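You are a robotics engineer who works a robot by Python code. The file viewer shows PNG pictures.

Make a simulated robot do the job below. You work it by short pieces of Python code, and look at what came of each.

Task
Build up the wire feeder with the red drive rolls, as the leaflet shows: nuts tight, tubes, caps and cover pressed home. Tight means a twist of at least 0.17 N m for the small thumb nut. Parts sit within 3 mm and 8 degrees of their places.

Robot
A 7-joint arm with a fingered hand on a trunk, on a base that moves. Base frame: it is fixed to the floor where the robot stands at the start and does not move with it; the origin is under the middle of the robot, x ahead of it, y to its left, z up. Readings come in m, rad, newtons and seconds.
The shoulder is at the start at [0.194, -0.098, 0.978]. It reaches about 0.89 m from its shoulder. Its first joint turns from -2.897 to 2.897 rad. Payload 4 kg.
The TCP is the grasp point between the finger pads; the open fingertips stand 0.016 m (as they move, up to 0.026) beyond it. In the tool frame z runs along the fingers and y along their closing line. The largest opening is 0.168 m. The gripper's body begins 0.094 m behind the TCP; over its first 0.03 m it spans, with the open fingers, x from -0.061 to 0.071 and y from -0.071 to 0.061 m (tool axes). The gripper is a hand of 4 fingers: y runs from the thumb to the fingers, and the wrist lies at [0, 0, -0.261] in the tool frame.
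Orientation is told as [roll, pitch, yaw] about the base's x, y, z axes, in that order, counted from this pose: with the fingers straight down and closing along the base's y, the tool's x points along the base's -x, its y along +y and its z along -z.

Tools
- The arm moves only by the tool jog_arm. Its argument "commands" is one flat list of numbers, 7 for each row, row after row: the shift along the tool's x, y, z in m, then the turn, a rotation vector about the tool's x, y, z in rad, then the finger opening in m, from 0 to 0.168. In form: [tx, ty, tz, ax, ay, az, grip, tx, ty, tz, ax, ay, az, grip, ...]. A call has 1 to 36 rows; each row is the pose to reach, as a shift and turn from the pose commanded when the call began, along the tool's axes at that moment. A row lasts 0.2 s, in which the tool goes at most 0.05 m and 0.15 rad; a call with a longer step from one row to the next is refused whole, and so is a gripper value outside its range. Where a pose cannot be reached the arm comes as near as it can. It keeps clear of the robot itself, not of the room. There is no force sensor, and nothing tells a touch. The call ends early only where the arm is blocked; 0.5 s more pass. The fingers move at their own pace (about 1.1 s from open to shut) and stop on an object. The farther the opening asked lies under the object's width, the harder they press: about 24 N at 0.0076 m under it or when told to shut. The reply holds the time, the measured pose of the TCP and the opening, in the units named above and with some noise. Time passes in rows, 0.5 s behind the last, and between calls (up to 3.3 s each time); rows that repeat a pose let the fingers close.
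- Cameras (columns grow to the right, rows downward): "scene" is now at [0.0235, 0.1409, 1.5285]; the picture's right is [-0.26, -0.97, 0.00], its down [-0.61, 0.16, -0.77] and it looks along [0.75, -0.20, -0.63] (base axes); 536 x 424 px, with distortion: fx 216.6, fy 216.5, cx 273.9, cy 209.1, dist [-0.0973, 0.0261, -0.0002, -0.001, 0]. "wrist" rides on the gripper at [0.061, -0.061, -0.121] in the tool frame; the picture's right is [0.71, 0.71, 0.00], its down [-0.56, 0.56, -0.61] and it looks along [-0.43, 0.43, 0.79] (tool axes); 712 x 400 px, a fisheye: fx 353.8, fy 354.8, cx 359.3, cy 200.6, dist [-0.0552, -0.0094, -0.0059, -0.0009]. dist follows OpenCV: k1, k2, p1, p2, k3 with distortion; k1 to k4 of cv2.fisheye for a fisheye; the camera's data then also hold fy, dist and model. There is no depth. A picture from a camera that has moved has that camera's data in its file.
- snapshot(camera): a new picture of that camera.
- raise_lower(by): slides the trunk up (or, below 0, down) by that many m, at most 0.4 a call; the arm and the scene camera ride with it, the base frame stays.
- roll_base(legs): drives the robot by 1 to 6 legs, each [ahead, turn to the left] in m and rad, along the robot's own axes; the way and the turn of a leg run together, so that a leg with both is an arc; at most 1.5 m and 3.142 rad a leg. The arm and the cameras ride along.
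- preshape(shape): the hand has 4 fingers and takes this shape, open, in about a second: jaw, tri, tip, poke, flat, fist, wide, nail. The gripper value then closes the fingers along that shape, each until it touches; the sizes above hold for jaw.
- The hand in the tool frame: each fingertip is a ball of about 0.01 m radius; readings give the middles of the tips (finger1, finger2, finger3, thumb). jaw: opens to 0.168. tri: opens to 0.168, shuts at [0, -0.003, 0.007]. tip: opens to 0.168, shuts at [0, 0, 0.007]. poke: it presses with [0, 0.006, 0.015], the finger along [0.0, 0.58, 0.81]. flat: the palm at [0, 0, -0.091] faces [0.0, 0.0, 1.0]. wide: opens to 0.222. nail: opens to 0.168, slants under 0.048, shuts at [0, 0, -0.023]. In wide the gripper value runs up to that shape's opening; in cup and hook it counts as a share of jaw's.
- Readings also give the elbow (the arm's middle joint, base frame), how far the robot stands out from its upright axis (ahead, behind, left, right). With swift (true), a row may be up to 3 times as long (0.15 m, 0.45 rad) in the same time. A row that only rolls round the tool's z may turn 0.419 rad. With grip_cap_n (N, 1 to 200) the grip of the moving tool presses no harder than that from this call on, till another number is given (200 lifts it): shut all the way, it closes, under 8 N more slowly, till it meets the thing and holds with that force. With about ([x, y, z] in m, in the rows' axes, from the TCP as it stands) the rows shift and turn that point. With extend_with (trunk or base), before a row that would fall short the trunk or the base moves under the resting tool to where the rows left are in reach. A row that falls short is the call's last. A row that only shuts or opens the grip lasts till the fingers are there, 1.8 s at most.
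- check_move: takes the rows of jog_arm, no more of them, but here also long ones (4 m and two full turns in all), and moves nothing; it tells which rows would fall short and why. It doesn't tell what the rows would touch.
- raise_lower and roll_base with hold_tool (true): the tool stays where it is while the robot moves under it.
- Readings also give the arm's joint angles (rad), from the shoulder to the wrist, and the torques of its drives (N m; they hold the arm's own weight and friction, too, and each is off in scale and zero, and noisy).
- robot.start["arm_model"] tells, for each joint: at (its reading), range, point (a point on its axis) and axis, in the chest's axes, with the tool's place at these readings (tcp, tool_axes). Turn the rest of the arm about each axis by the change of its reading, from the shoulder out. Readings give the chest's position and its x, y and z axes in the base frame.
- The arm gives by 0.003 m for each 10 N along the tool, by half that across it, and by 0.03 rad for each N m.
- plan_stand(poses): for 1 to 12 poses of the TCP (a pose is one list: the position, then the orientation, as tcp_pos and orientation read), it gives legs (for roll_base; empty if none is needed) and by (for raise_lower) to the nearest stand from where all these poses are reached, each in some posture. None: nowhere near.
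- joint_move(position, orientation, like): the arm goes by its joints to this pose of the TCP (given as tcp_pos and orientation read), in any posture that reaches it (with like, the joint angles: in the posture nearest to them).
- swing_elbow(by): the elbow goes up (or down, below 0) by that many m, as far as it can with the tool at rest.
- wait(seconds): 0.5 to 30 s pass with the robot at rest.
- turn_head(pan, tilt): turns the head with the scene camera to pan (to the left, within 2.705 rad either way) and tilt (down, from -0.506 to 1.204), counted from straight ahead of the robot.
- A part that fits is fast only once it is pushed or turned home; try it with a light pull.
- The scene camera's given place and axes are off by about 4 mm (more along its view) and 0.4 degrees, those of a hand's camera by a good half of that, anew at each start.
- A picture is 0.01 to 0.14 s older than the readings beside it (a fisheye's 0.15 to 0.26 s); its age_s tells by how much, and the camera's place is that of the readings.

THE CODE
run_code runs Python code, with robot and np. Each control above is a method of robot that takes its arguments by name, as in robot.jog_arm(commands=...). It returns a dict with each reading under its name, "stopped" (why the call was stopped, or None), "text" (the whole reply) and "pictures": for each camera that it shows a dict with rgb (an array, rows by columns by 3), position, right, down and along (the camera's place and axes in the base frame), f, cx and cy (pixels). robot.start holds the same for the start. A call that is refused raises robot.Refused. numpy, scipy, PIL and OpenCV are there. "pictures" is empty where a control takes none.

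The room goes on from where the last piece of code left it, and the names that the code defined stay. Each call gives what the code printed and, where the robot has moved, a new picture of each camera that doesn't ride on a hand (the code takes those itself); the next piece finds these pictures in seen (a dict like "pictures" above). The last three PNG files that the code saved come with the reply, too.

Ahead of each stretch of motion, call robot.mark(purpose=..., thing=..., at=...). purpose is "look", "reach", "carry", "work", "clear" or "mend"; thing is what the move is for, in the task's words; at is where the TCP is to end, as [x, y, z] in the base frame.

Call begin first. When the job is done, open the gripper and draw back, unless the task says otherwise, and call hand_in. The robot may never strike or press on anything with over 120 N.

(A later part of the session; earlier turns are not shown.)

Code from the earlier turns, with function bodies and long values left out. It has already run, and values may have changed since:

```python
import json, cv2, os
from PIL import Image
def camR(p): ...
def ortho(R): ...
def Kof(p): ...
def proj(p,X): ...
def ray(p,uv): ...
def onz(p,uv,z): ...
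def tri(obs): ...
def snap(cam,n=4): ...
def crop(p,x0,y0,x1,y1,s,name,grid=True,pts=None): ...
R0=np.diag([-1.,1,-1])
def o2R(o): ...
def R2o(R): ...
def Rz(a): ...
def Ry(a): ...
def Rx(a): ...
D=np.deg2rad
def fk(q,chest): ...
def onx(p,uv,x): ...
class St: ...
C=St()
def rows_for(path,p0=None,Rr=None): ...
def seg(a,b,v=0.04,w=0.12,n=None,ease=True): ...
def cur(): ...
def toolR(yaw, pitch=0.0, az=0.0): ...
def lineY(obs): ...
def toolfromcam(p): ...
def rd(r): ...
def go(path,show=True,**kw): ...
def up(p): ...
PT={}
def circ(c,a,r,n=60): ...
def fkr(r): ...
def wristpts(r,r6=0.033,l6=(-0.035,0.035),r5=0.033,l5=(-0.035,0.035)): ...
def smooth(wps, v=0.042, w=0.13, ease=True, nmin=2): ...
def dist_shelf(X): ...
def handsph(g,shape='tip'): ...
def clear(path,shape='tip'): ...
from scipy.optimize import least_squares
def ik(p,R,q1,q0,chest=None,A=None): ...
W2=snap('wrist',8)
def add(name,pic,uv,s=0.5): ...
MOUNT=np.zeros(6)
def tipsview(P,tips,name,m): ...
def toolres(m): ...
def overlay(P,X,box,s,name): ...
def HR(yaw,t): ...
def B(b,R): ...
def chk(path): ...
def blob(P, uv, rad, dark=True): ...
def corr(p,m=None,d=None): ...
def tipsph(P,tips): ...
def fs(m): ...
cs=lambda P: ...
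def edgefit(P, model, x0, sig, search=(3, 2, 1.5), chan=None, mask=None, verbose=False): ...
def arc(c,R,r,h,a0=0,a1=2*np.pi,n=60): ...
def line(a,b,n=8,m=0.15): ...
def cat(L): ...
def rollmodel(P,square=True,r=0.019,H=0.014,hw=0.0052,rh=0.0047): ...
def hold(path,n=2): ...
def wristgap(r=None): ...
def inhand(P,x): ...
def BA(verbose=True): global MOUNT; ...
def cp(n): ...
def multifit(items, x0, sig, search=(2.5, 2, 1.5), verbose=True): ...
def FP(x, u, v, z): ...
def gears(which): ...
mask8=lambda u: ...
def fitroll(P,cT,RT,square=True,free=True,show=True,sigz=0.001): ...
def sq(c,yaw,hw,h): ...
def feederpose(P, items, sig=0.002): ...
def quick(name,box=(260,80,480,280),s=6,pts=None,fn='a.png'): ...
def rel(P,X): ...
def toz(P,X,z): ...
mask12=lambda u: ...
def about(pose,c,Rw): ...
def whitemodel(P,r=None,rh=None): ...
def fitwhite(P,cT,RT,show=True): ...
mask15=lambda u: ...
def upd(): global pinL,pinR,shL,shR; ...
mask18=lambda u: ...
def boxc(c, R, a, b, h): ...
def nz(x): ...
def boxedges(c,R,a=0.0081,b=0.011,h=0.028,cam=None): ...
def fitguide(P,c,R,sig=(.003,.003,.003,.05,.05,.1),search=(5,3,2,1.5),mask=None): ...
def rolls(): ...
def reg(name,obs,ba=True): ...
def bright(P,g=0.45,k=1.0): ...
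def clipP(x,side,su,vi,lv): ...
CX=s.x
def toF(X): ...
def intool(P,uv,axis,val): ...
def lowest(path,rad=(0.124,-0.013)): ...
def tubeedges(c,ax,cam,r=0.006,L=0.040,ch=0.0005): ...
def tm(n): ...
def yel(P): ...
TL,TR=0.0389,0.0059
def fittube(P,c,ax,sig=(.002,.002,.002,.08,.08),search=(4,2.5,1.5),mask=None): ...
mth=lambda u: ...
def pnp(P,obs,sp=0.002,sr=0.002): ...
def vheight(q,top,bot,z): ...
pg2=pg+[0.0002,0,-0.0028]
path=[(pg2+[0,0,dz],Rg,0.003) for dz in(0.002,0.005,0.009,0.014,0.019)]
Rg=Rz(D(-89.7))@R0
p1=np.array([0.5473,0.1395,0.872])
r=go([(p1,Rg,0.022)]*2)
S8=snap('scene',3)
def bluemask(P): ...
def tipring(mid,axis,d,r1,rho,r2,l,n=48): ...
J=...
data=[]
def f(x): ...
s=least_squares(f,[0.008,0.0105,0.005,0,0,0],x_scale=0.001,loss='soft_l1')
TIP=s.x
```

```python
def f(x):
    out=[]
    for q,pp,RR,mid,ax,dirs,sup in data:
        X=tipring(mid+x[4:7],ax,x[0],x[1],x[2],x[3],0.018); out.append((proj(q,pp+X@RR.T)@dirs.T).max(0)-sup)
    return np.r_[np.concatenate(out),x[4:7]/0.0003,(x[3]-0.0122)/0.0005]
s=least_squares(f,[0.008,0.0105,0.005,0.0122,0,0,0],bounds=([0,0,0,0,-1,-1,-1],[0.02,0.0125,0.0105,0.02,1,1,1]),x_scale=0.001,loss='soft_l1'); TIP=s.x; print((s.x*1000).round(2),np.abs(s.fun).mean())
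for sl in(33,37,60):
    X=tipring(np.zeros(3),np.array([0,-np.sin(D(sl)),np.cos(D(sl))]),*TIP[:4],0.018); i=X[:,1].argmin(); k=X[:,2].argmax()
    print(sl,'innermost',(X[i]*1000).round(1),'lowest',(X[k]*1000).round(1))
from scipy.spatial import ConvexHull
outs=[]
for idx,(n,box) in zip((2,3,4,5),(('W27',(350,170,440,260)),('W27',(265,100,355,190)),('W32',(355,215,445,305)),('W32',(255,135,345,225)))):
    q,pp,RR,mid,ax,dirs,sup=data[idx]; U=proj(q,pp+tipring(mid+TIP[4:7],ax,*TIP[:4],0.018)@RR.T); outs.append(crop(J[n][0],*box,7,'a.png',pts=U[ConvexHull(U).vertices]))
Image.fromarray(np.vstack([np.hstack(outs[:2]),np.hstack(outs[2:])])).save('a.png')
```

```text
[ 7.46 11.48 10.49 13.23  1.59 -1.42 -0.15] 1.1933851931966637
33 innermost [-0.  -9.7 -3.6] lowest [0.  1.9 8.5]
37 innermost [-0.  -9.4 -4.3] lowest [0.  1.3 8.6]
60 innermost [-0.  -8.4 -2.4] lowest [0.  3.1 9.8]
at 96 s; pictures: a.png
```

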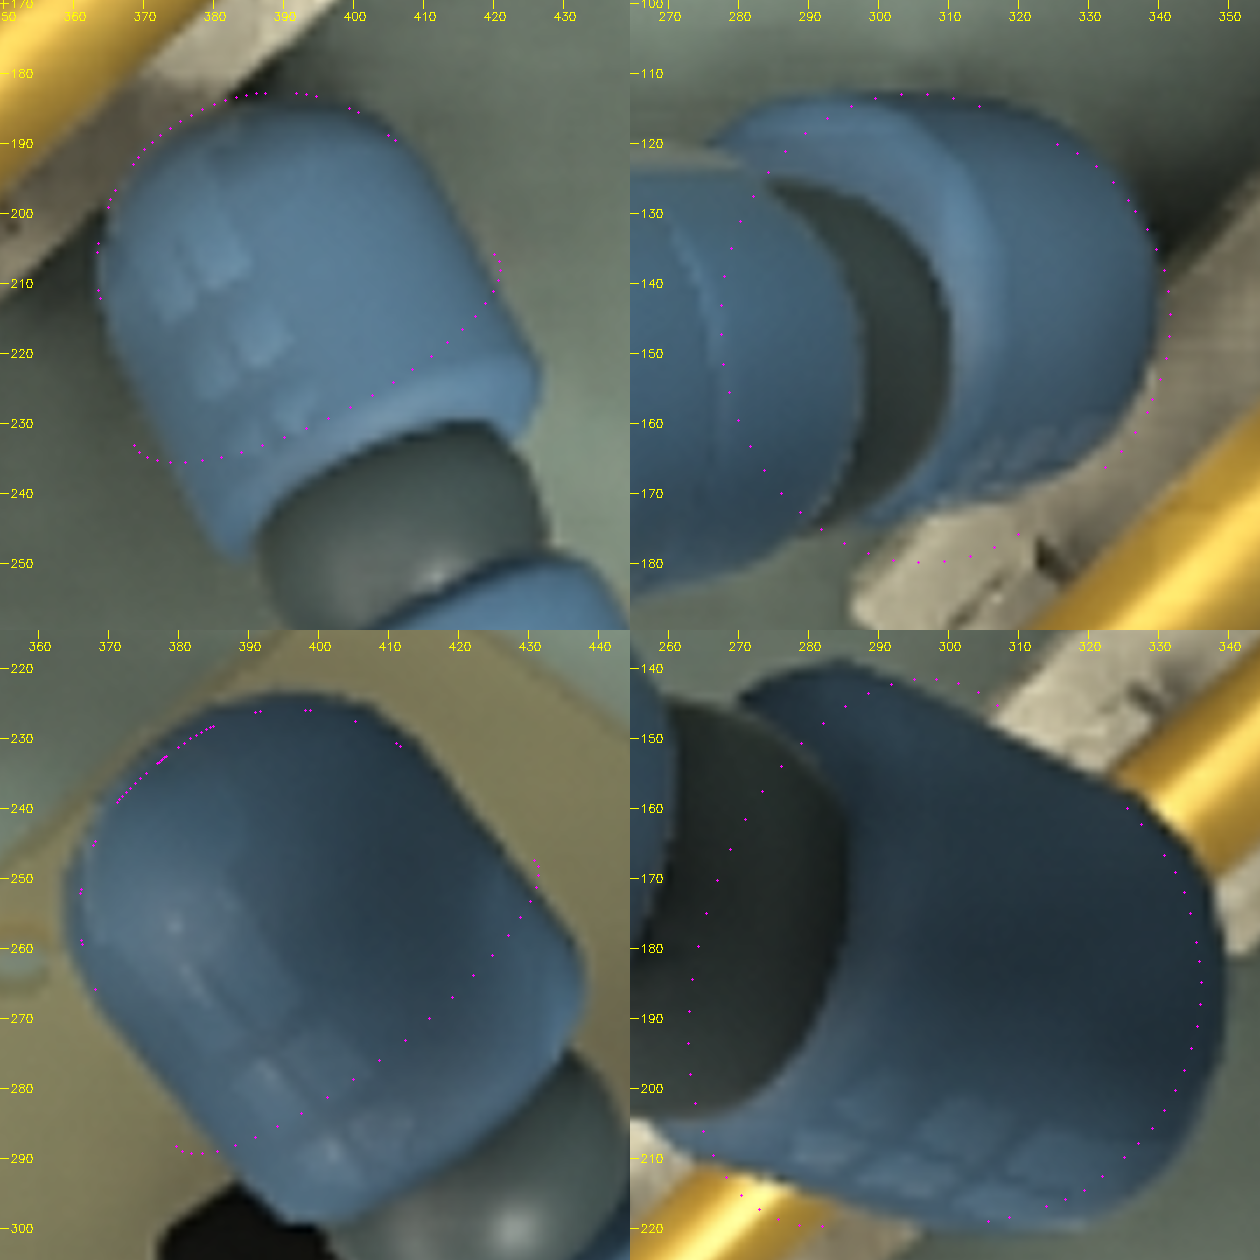

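```python
pg=np.array([0.5474,0.1395,0.8112])
robot.mark(purpose='reach',thing='tube',at=list(pg))
path=[(pg+[0,0,dz],Rg,0.022) for dz in(0.05,0.032,0.016,0.008,0.004,0.0015,0,0,0)]
chk(path)
r=go(path); print(r['fingertips'])
P=quick('W33',(0,0,712,400),2); print(toolfromcam(P)[0]-C.p)
crop(P,260,130,460,300,7,'b.png',pts=proj(corr(P),[PT[k] for k in('Afl','Abl','Abr','Afr','Bbl','Bfl')]))
```

```text
t 98.5 tcp [0.5467 0.1396 0.8136] err mm [-0.7  0.1  2.4] rot err deg [ 0.29 -0.06  0.09] w 0.023 
 q [1.602, -1.904, 0.597, 1.813, -0.007, 0.73, 0.344] tau [-0.4, -0.19, -11.73, -4.05, -0.03, 0.01, 0.06] trunk [-0.551, 0.039]
[[0.1255, -0.0004, -0.0139], [0.0004, 0.0213, -0.0242], [-0.1263, 0.0, -0.0147], [-0.0003, -0.0215, -0.0241]]
[-8.82909987e-06  4.06486435e-04  1.79782813e-03]
at 98 s; pictures: scene, a.png, b.png
```

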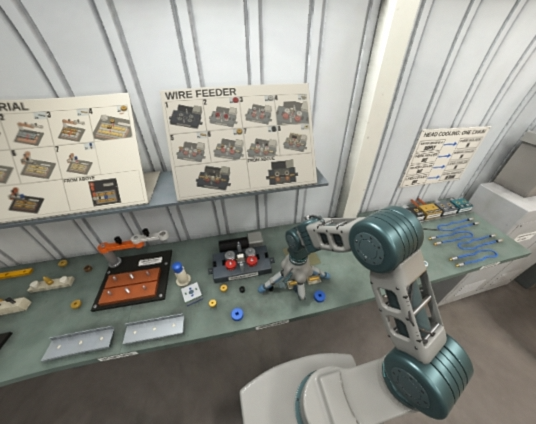

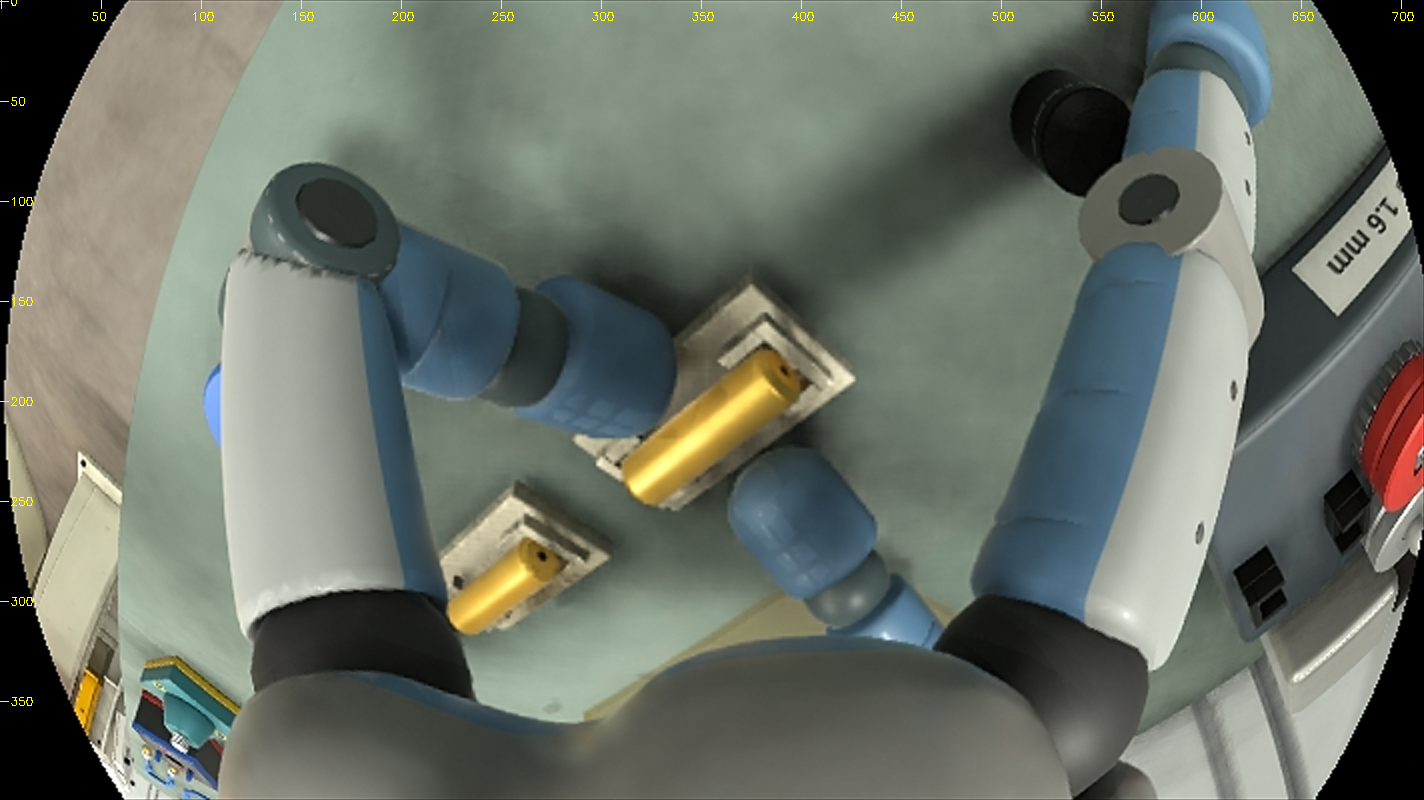

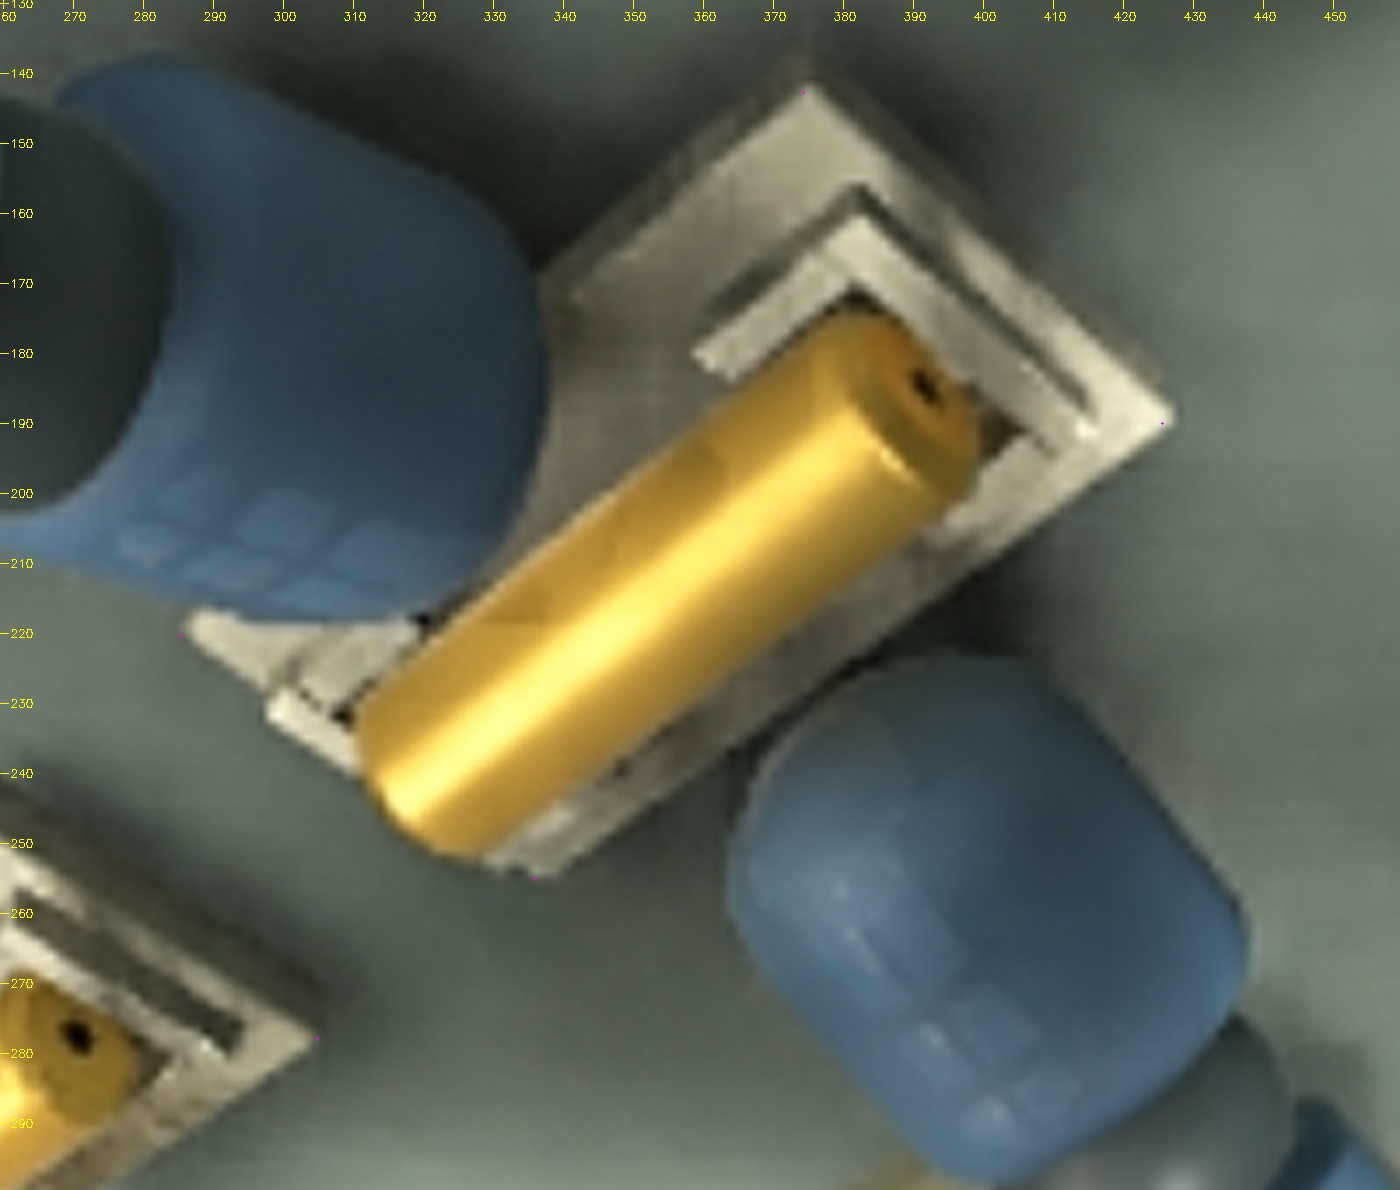

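```python
pg=np.array([0.5474,0.1395,0.807])
r=go([(pg+[0,0,0.002],Rg,0.022),(pg,Rg,0.022)]); print(r['fingertips'])
P=quick('W34',fn=None); print(toolfromcam(P)[0]-C.p)
r=go([(pg,Rg,0.0),(pg,Rg,0.0)],grip_cap_n=5); print(r['fingertips'])
P=quick('W35',fn=None); print(toolfromcam(P)[0]-C.p)
Image.fromarray(np.hstack([crop(W34,280,130,450,300,5,'a.png'),crop(W35,280,130,450,300,5,'a.png')])).save('a.png')
```

```text
t 99.4 tcp [0.548  0.1403 0.8118] err mm [0.6 0.8 4.8] rot err deg [-0.34 -0.17  0.09] w 0.023 
 q [1.597, -1.909, 0.6, 1.815, 0.009, 0.724, 0.346] tau [-0.58, -0.62, -9.37, -3.07, -0.54, -0.08, 0.09] trunk [-0.551, 0.039]
[[0.1279, 0.0, -0.017], [0.0004, 0.0213, -0.0242], [-0.1263, 0.0, -0.0147], [-0.0003, -0.0215, -0.0241]]
[ 0.0001201  -0.0002707   0.00375182]
t 100.3 tcp [0.5478 0.1394 0.8121] err mm [ 0.4 -0.1  5.1] rot err deg [ 0.12 -0.23  0.03] w 0.0197 
 q [1.599, -1.908, 0.6, 1.817, 0.0, 0.723, 0.347] tau [0.16, -0.05, -9.61, -2.59, -0.25, 0.0, 0.09] trunk [-0.551, 0.039]
[[0.126, -0.0004, -0.0148], [0.0002, 0.0195, -0.022], [-0.1275, -0.0002, -0.0151], [0.0003, -0.0192, -0.0233]]
[0.00082803 0.00019806 0.00447151]
at 100 s; pictures: scene, a.png
```

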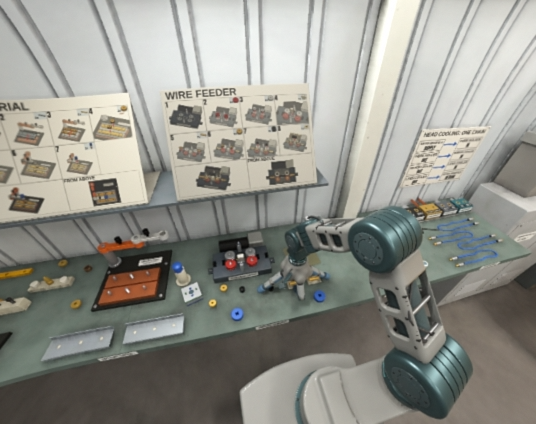

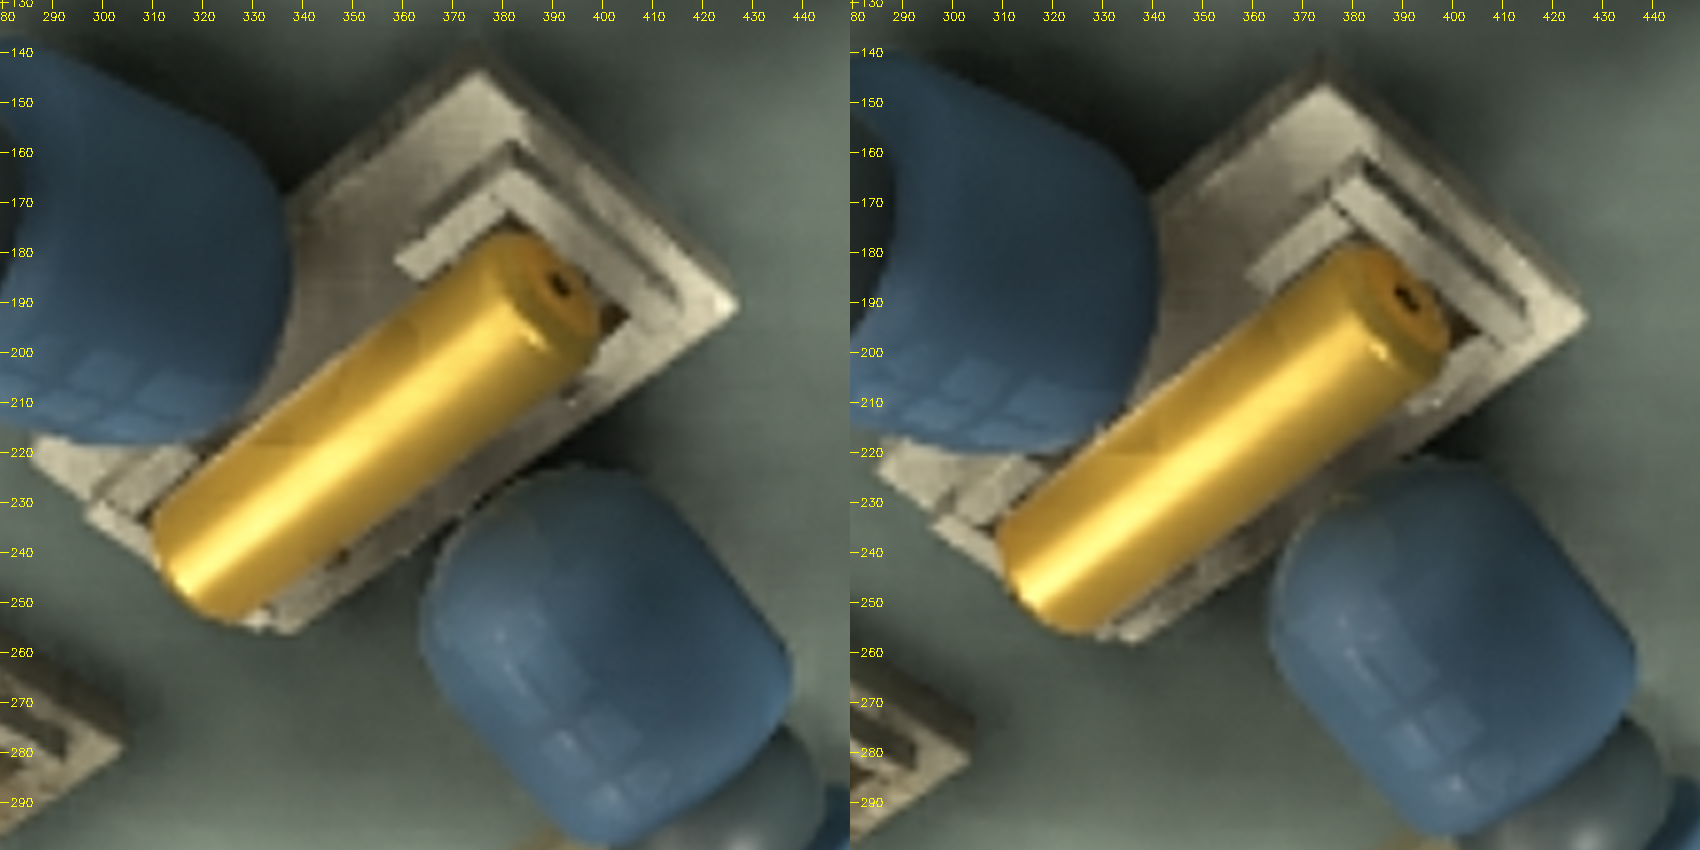

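```python
r=go([(pg+[0,0,0.003],Rg,0.0)]*3); print(r['fingertips'])
P=quick('W36',(280,130,450,300),6); print(toolfromcam(P)[0]-C.p)
```

```text
t 101.0 tcp [0.5468 0.1419 0.8122] err mm [-0.6  2.4  2.2] rot err deg [ 0.12 -0.17  0.03] w 0.0197 
 q [1.597, -1.906, 0.597, 1.815, -0.002, 0.728, 0.347] tau [0.29, 0.02, -11.31, -3.84, -0.13, -0.13, 0.05] trunk [-0.551, 0.039]
[[0.126, 0.0006, -0.0155], [0.0002, 0.0195, -0.022], [-0.1261, -0.0003, -0.0151], [0.0003, -0.0192, -0.0233]]
[0.00046607 0.00074943 0.00166214]
at 101 s; pictures: scene, a.png
```

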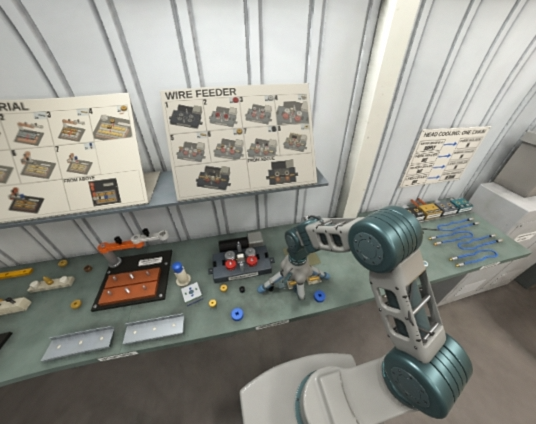

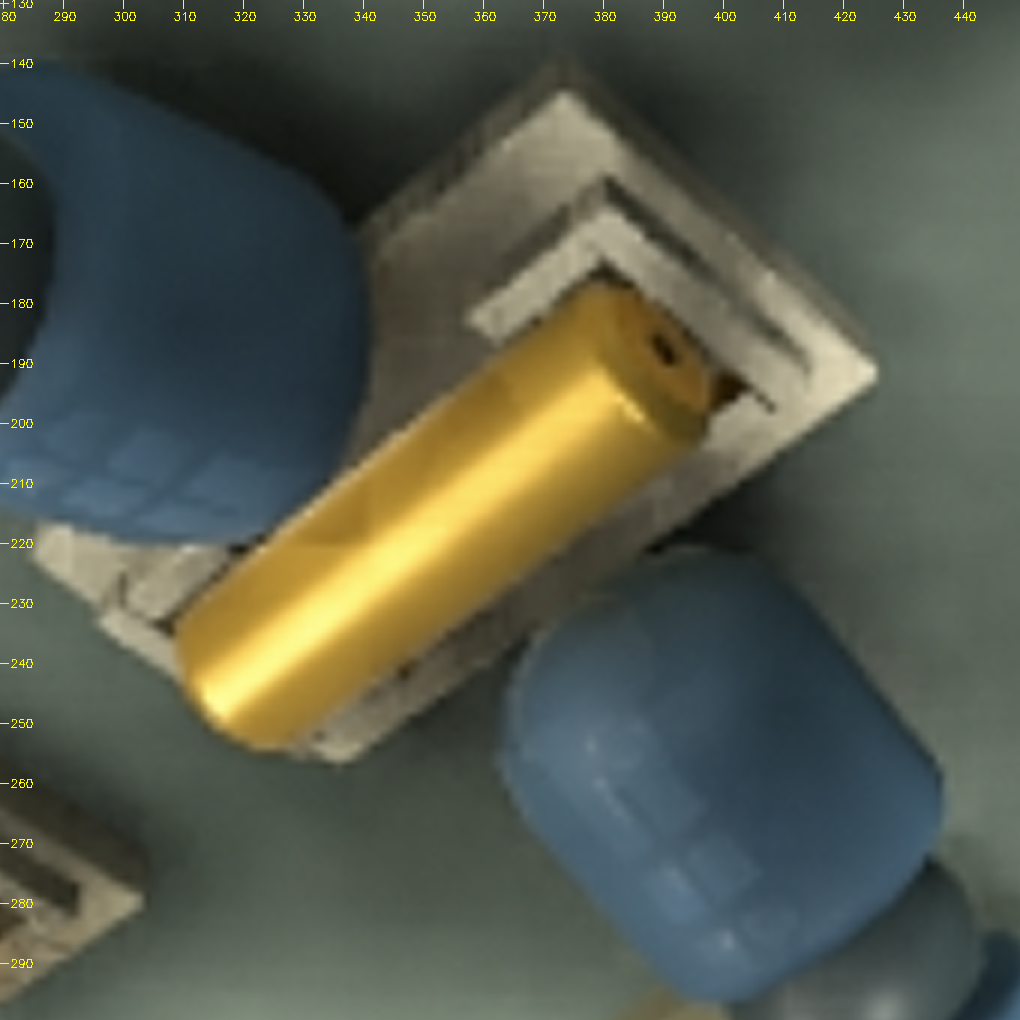

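```python
r=go([(pg+[0,0,dz],Rg,0.0) for dz in(0.0045,0.0058,0.007,0.007,0.007)]); print(r['fingertips'])
P=quick('W37',(280,130,450,300),6); print(toolfromcam(P)[0]-C.p)
```

```text
t 102.5 tcp [0.5483 0.1415 0.8159] err mm [0.9 2.  1.9] rot err deg [ 0.23 -0.17  0.03] w 0.0127 
 q [1.595, -1.904, 0.588, 1.815, -0.003, 0.737, 0.349] tau [0.24, 0.01, -11.02, -3.74, 0.09, 0.05, 0.06] trunk [-0.551, 0.039]
[[0.1224, 0.0003, -0.011], [0.0004, 0.0142, -0.0257], [-0.1231, 0.0006, -0.0116], [-0.0001, -0.0144, -0.025]]
[0.00091134 0.0016091  0.00109542]
at 103 s; pictures: scene, a.png
```

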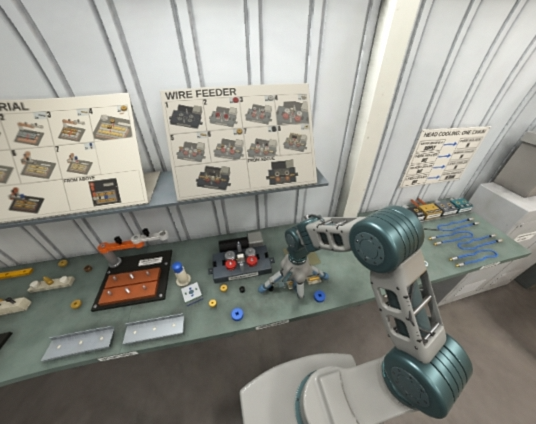

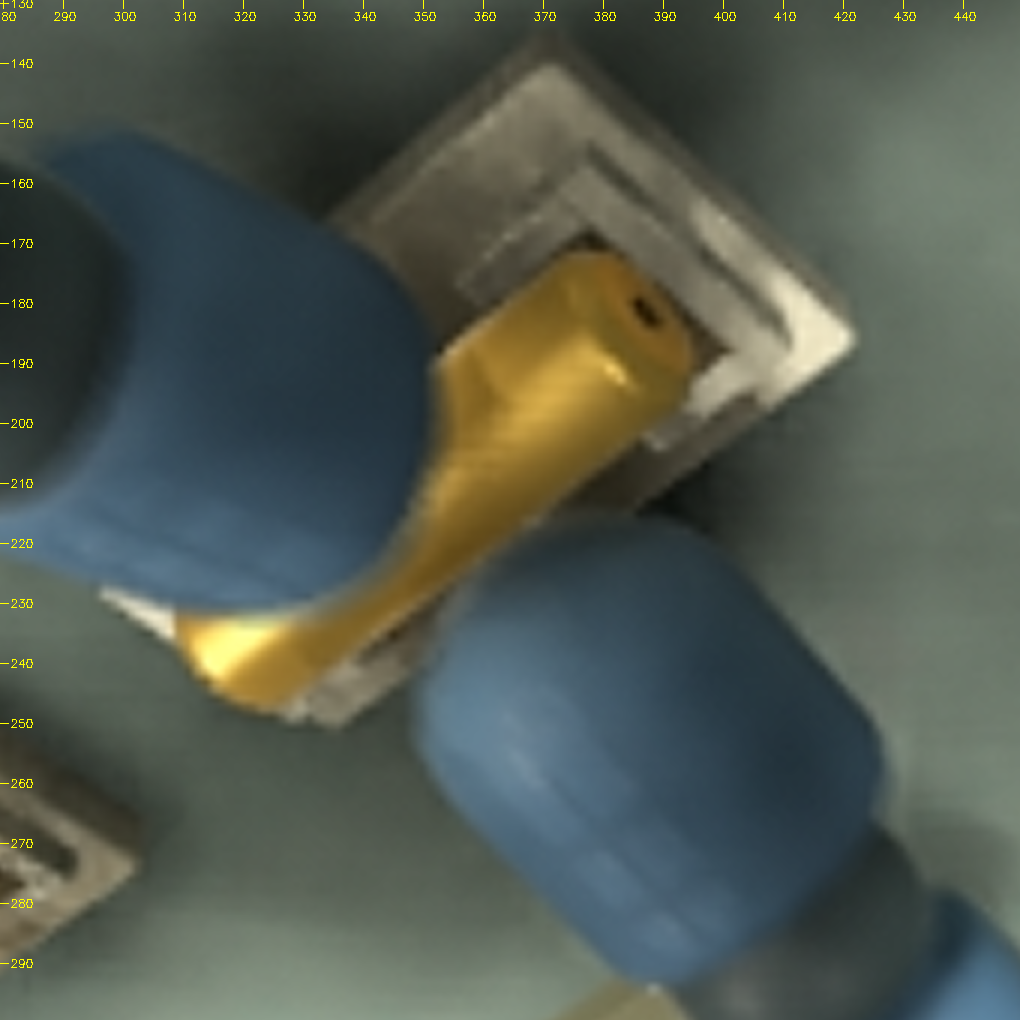

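```python
import inspect
P=quick('W38',box=(230,60,500,290),s=4)
Image.fromarray(P['rgb']).resize((1424,800),Image.BICUBIC).save('b.png')
print(TR,TL,CX)
```

```text
0.0059 0.0389 [0.67094454 0.32140746 0.01327768 0.00892894 0.05923068 0.07131581
 0.09361451 0.10549031 0.8673692  0.85511627]
at 103 s; pictures: a.png, b.png
```

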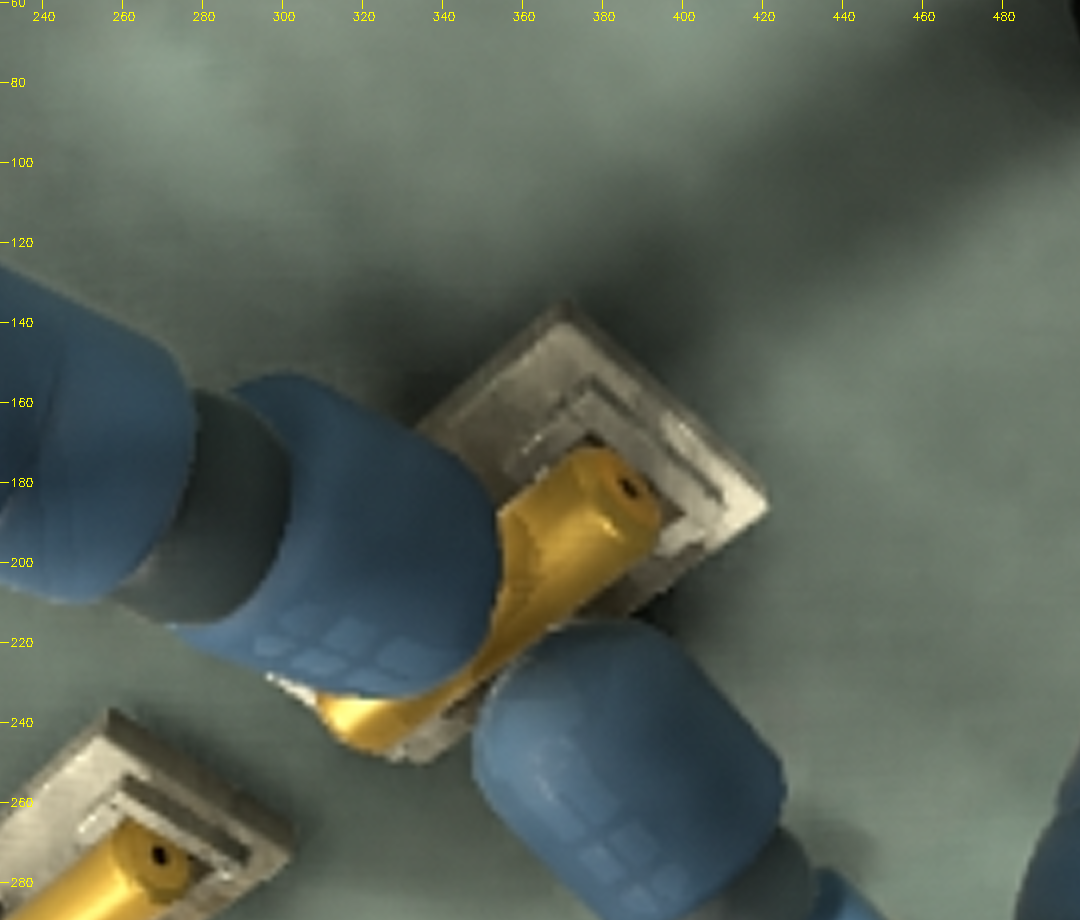

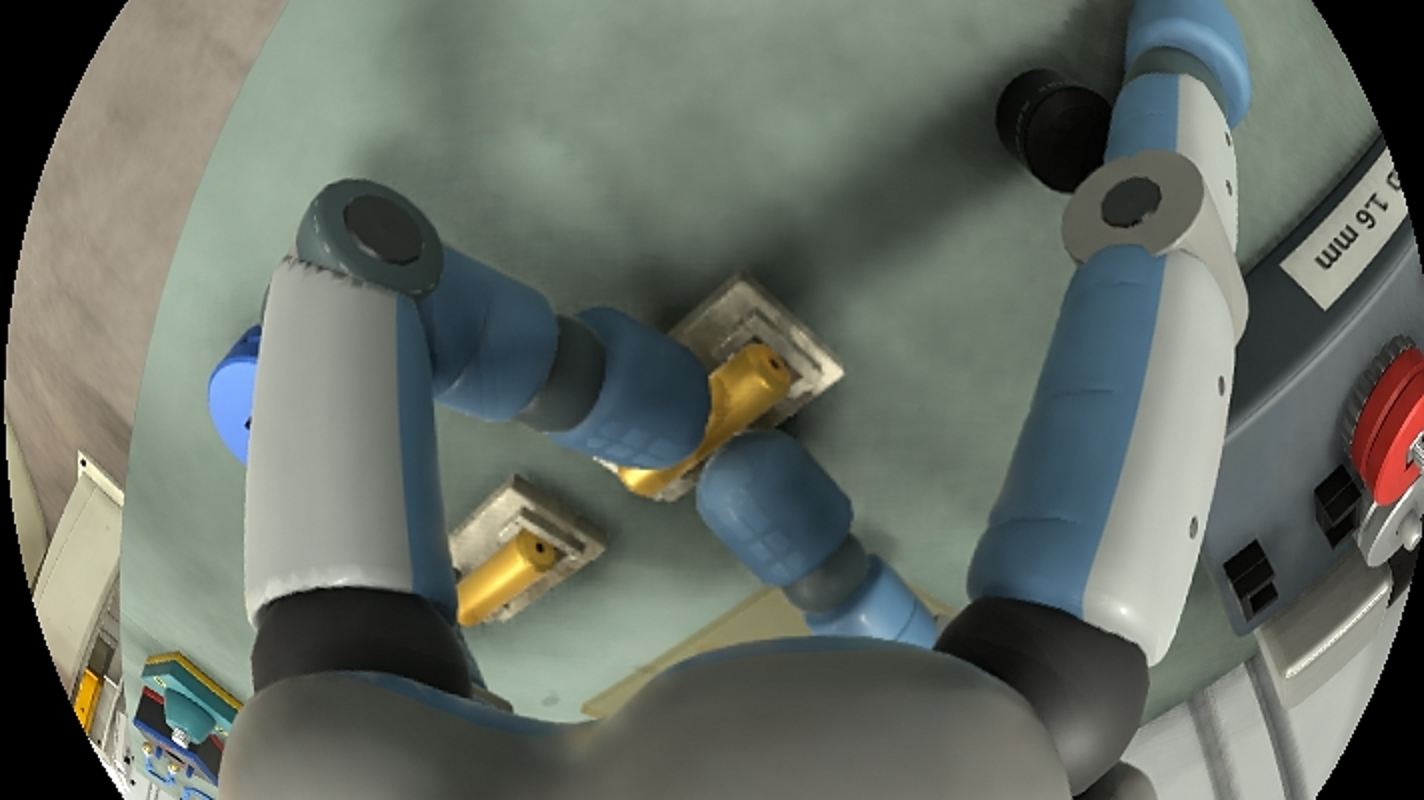

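```python
robot.mark(purpose='carry',thing='brass tube',at=[0.5474,0.1395,0.85])
p,R,g=cur()
path=[(p+[0,0,dz],R,0.0) for dz in(0.006,0.014,0.022,0.030,0.038)]
chk(path)
r=go(hold(path,1),grip_cap_n=5)
print(r['fingertips'])
P=quick('W39',box=(230,60,500,290),s=4)
print(C.last['fingertips'],C.last['width'])
```

```text
t 105.2 tcp [0.5469 0.1404 0.851 ] err mm [-0.5  0.9 -1. ] rot err deg [0.23 0.   0.15] w 0.0002 
 q [1.585, -1.892, 0.496, 1.819, -0.005, 0.827, 0.349] tau [0.67, 0.32, -13.37, -5.27, 0.07, 0.18, 0.01] trunk [-0.551, 0.039]
[[0.1152, 0.0, -0.0054], [0.0001, 0.0085, -0.0231], [-0.1145, 0.0, -0.0059], [-0.0003, -0.0074, -0.0228]]
[[0.1152, 0.0, -0.0054], [0.0001, 0.0085, -0.0231], [-0.1145, 0.0, -0.0059], [-0.0003, -0.0074, -0.0228]] 0.0002
at 105 s; pictures: scene, a.png
```

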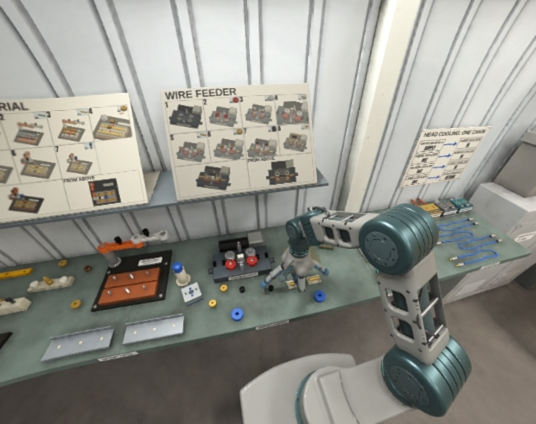

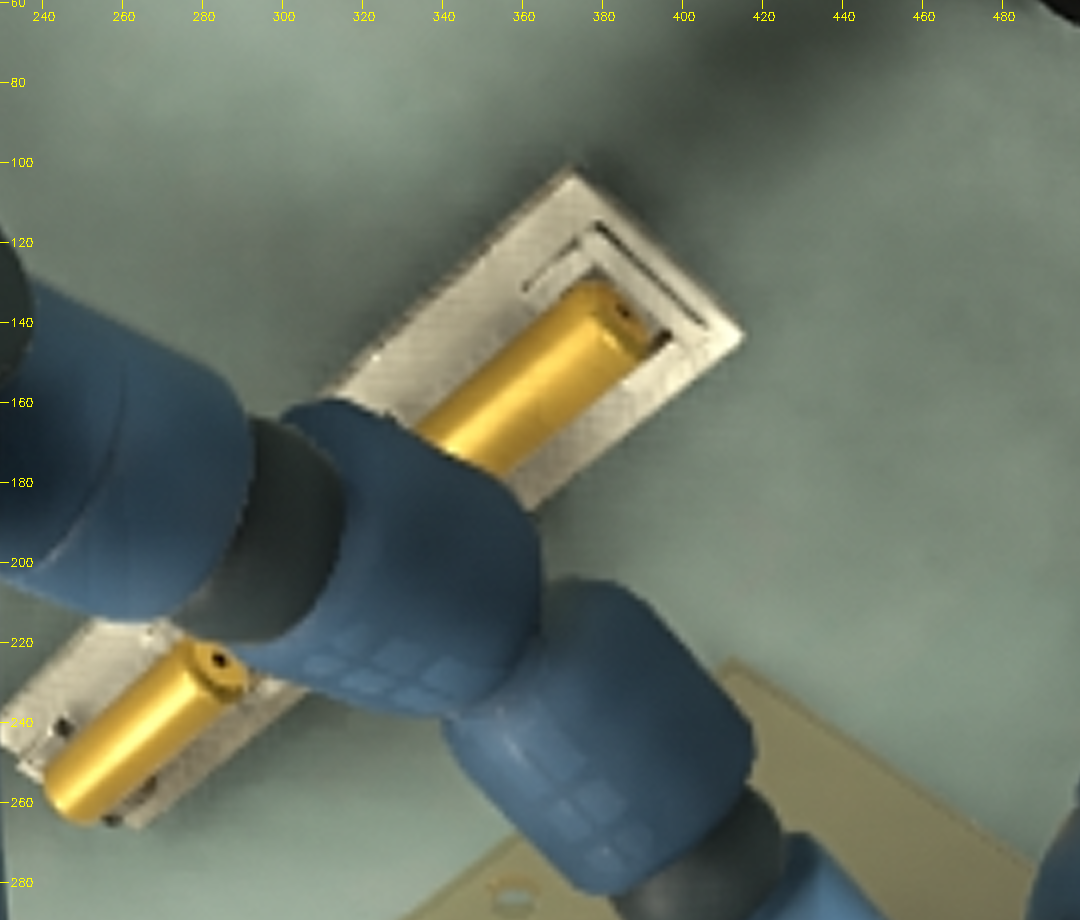

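```python
for n in range(28,40):
    P=globals().get('W%d'%n)
    if P is None: continue
    pp,RR=toolfromcam(P)
    c=P.get('cmd')
    print(n,'real',pp.round(4),'zaxis',RR[:,2].round(3),'cmd',None if c is None else (c[0].round(4),c[2]))
tiles=[]
for n in range(32,40):
    P=globals()['W%d'%n]
    o=crop(bright(P,0.8),260,80,460,290,2,'t.png',grid=False); cv2.putText(o,str(n),(5,20),0,0.7,(255,255,0),2); tiles.append(o)
Image.fromarray(np.vstack([np.hstack(tiles[:4]),np.hstack(tiles[4:])])).save('a.png')
import os; os.remove('t.png')
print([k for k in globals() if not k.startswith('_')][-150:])
print(MOUNT)
```

```text
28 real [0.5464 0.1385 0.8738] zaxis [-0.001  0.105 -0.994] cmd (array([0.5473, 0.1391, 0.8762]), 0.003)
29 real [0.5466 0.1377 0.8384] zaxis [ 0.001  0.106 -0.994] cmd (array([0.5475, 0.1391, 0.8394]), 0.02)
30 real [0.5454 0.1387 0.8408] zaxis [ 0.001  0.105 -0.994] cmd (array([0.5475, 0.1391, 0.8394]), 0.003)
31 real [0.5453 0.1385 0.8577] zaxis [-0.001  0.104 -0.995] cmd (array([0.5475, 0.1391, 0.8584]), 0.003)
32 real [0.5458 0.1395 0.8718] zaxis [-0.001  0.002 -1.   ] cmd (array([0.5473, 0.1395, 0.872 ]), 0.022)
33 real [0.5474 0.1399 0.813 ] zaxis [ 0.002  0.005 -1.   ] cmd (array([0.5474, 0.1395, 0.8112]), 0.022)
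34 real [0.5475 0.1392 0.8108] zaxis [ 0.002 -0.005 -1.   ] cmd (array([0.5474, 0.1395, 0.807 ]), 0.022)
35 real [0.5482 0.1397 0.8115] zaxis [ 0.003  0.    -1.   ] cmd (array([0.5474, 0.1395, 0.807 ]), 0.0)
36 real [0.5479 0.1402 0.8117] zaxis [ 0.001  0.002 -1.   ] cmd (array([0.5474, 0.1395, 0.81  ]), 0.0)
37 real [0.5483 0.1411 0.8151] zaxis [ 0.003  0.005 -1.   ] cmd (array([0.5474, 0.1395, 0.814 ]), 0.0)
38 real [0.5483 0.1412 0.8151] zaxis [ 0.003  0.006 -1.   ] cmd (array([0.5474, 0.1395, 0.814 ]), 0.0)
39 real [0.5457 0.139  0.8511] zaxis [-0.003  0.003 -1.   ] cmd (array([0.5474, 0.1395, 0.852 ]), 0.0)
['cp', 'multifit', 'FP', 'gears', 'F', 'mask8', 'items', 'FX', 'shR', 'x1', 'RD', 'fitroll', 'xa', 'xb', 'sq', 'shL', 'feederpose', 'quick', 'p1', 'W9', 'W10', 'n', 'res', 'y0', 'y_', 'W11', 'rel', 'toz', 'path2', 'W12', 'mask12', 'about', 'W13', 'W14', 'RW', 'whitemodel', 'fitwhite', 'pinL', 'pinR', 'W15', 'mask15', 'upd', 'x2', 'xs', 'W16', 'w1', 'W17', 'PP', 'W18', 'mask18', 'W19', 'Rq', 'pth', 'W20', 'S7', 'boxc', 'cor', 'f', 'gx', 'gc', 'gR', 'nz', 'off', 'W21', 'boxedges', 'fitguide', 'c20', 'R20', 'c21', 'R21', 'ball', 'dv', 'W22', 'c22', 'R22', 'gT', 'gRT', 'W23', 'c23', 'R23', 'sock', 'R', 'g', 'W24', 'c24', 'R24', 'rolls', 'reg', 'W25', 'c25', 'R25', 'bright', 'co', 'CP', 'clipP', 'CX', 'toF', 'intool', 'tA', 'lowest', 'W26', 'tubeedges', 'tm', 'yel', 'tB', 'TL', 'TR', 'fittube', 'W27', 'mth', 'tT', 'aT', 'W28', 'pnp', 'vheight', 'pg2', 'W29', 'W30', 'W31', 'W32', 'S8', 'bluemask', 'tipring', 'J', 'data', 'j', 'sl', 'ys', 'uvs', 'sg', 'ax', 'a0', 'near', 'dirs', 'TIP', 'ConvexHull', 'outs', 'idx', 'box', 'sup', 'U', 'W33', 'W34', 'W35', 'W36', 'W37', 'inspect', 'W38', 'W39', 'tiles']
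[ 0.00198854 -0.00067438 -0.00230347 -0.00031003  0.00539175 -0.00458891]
at 105 s; pictures: a.png
```

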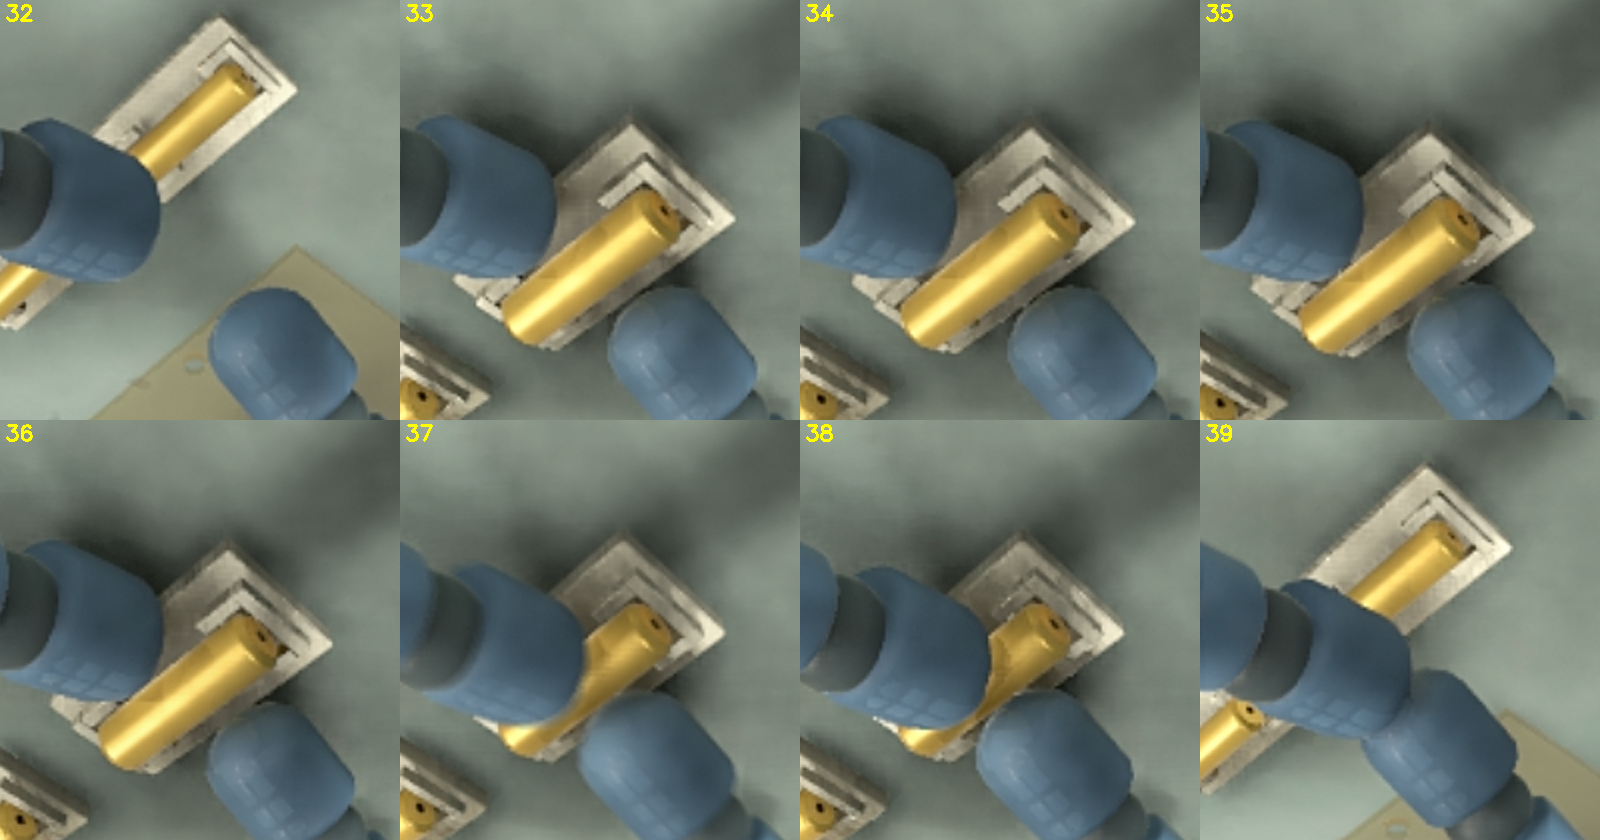

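```python
tiles=[]
for n in range(28,32):
    P=globals()['W%d'%n]
    o=crop(bright(P,0.8),240,40,460,260,3.5,'/tmp/t.png',grid=False); cv2.putText(o,str(n),(5,20),0,0.7,(255,255,0),2); tiles.append(o)
Image.fromarray(np.vstack([np.hstack(tiles[:2]),np.hstack(tiles[2:])])).save('a.png')
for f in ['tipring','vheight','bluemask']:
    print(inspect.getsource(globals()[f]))
print(TIP.shape if hasattr(TIP,'shape') else TIP)
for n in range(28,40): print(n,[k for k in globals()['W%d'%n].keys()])
```

```text
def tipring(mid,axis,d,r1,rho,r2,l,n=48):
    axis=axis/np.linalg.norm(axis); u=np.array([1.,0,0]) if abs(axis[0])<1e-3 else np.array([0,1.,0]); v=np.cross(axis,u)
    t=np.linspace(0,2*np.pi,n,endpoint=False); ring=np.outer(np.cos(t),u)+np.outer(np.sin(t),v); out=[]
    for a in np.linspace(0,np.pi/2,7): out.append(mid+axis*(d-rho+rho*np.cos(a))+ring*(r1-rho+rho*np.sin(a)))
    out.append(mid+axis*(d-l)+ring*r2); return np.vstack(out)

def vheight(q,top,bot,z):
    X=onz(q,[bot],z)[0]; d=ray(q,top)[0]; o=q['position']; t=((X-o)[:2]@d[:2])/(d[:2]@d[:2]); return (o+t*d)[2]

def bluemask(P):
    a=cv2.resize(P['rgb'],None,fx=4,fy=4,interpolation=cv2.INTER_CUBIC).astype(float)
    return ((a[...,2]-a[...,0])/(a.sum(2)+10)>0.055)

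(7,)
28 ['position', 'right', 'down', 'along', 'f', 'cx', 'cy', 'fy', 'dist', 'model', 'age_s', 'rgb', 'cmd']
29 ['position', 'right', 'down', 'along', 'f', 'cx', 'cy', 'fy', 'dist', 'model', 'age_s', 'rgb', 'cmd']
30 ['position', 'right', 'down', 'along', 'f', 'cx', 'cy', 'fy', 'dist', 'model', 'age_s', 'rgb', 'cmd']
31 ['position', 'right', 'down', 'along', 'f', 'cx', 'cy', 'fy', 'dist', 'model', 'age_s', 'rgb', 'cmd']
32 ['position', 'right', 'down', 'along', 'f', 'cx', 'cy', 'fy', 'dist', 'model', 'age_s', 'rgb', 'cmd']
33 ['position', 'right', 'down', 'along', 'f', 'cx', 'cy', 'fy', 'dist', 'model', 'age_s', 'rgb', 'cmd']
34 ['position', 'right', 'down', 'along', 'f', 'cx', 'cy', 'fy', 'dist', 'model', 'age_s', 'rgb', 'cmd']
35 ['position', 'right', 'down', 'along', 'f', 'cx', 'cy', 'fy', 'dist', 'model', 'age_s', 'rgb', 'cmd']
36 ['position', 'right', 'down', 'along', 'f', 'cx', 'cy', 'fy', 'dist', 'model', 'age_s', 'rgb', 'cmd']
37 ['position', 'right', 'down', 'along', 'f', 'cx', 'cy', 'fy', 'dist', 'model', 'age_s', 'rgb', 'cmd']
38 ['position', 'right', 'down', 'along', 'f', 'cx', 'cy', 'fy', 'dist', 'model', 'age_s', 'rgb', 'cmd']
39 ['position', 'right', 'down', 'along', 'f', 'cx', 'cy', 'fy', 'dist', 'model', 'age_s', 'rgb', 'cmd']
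at 105 s; pictures: t.png, a.png
```

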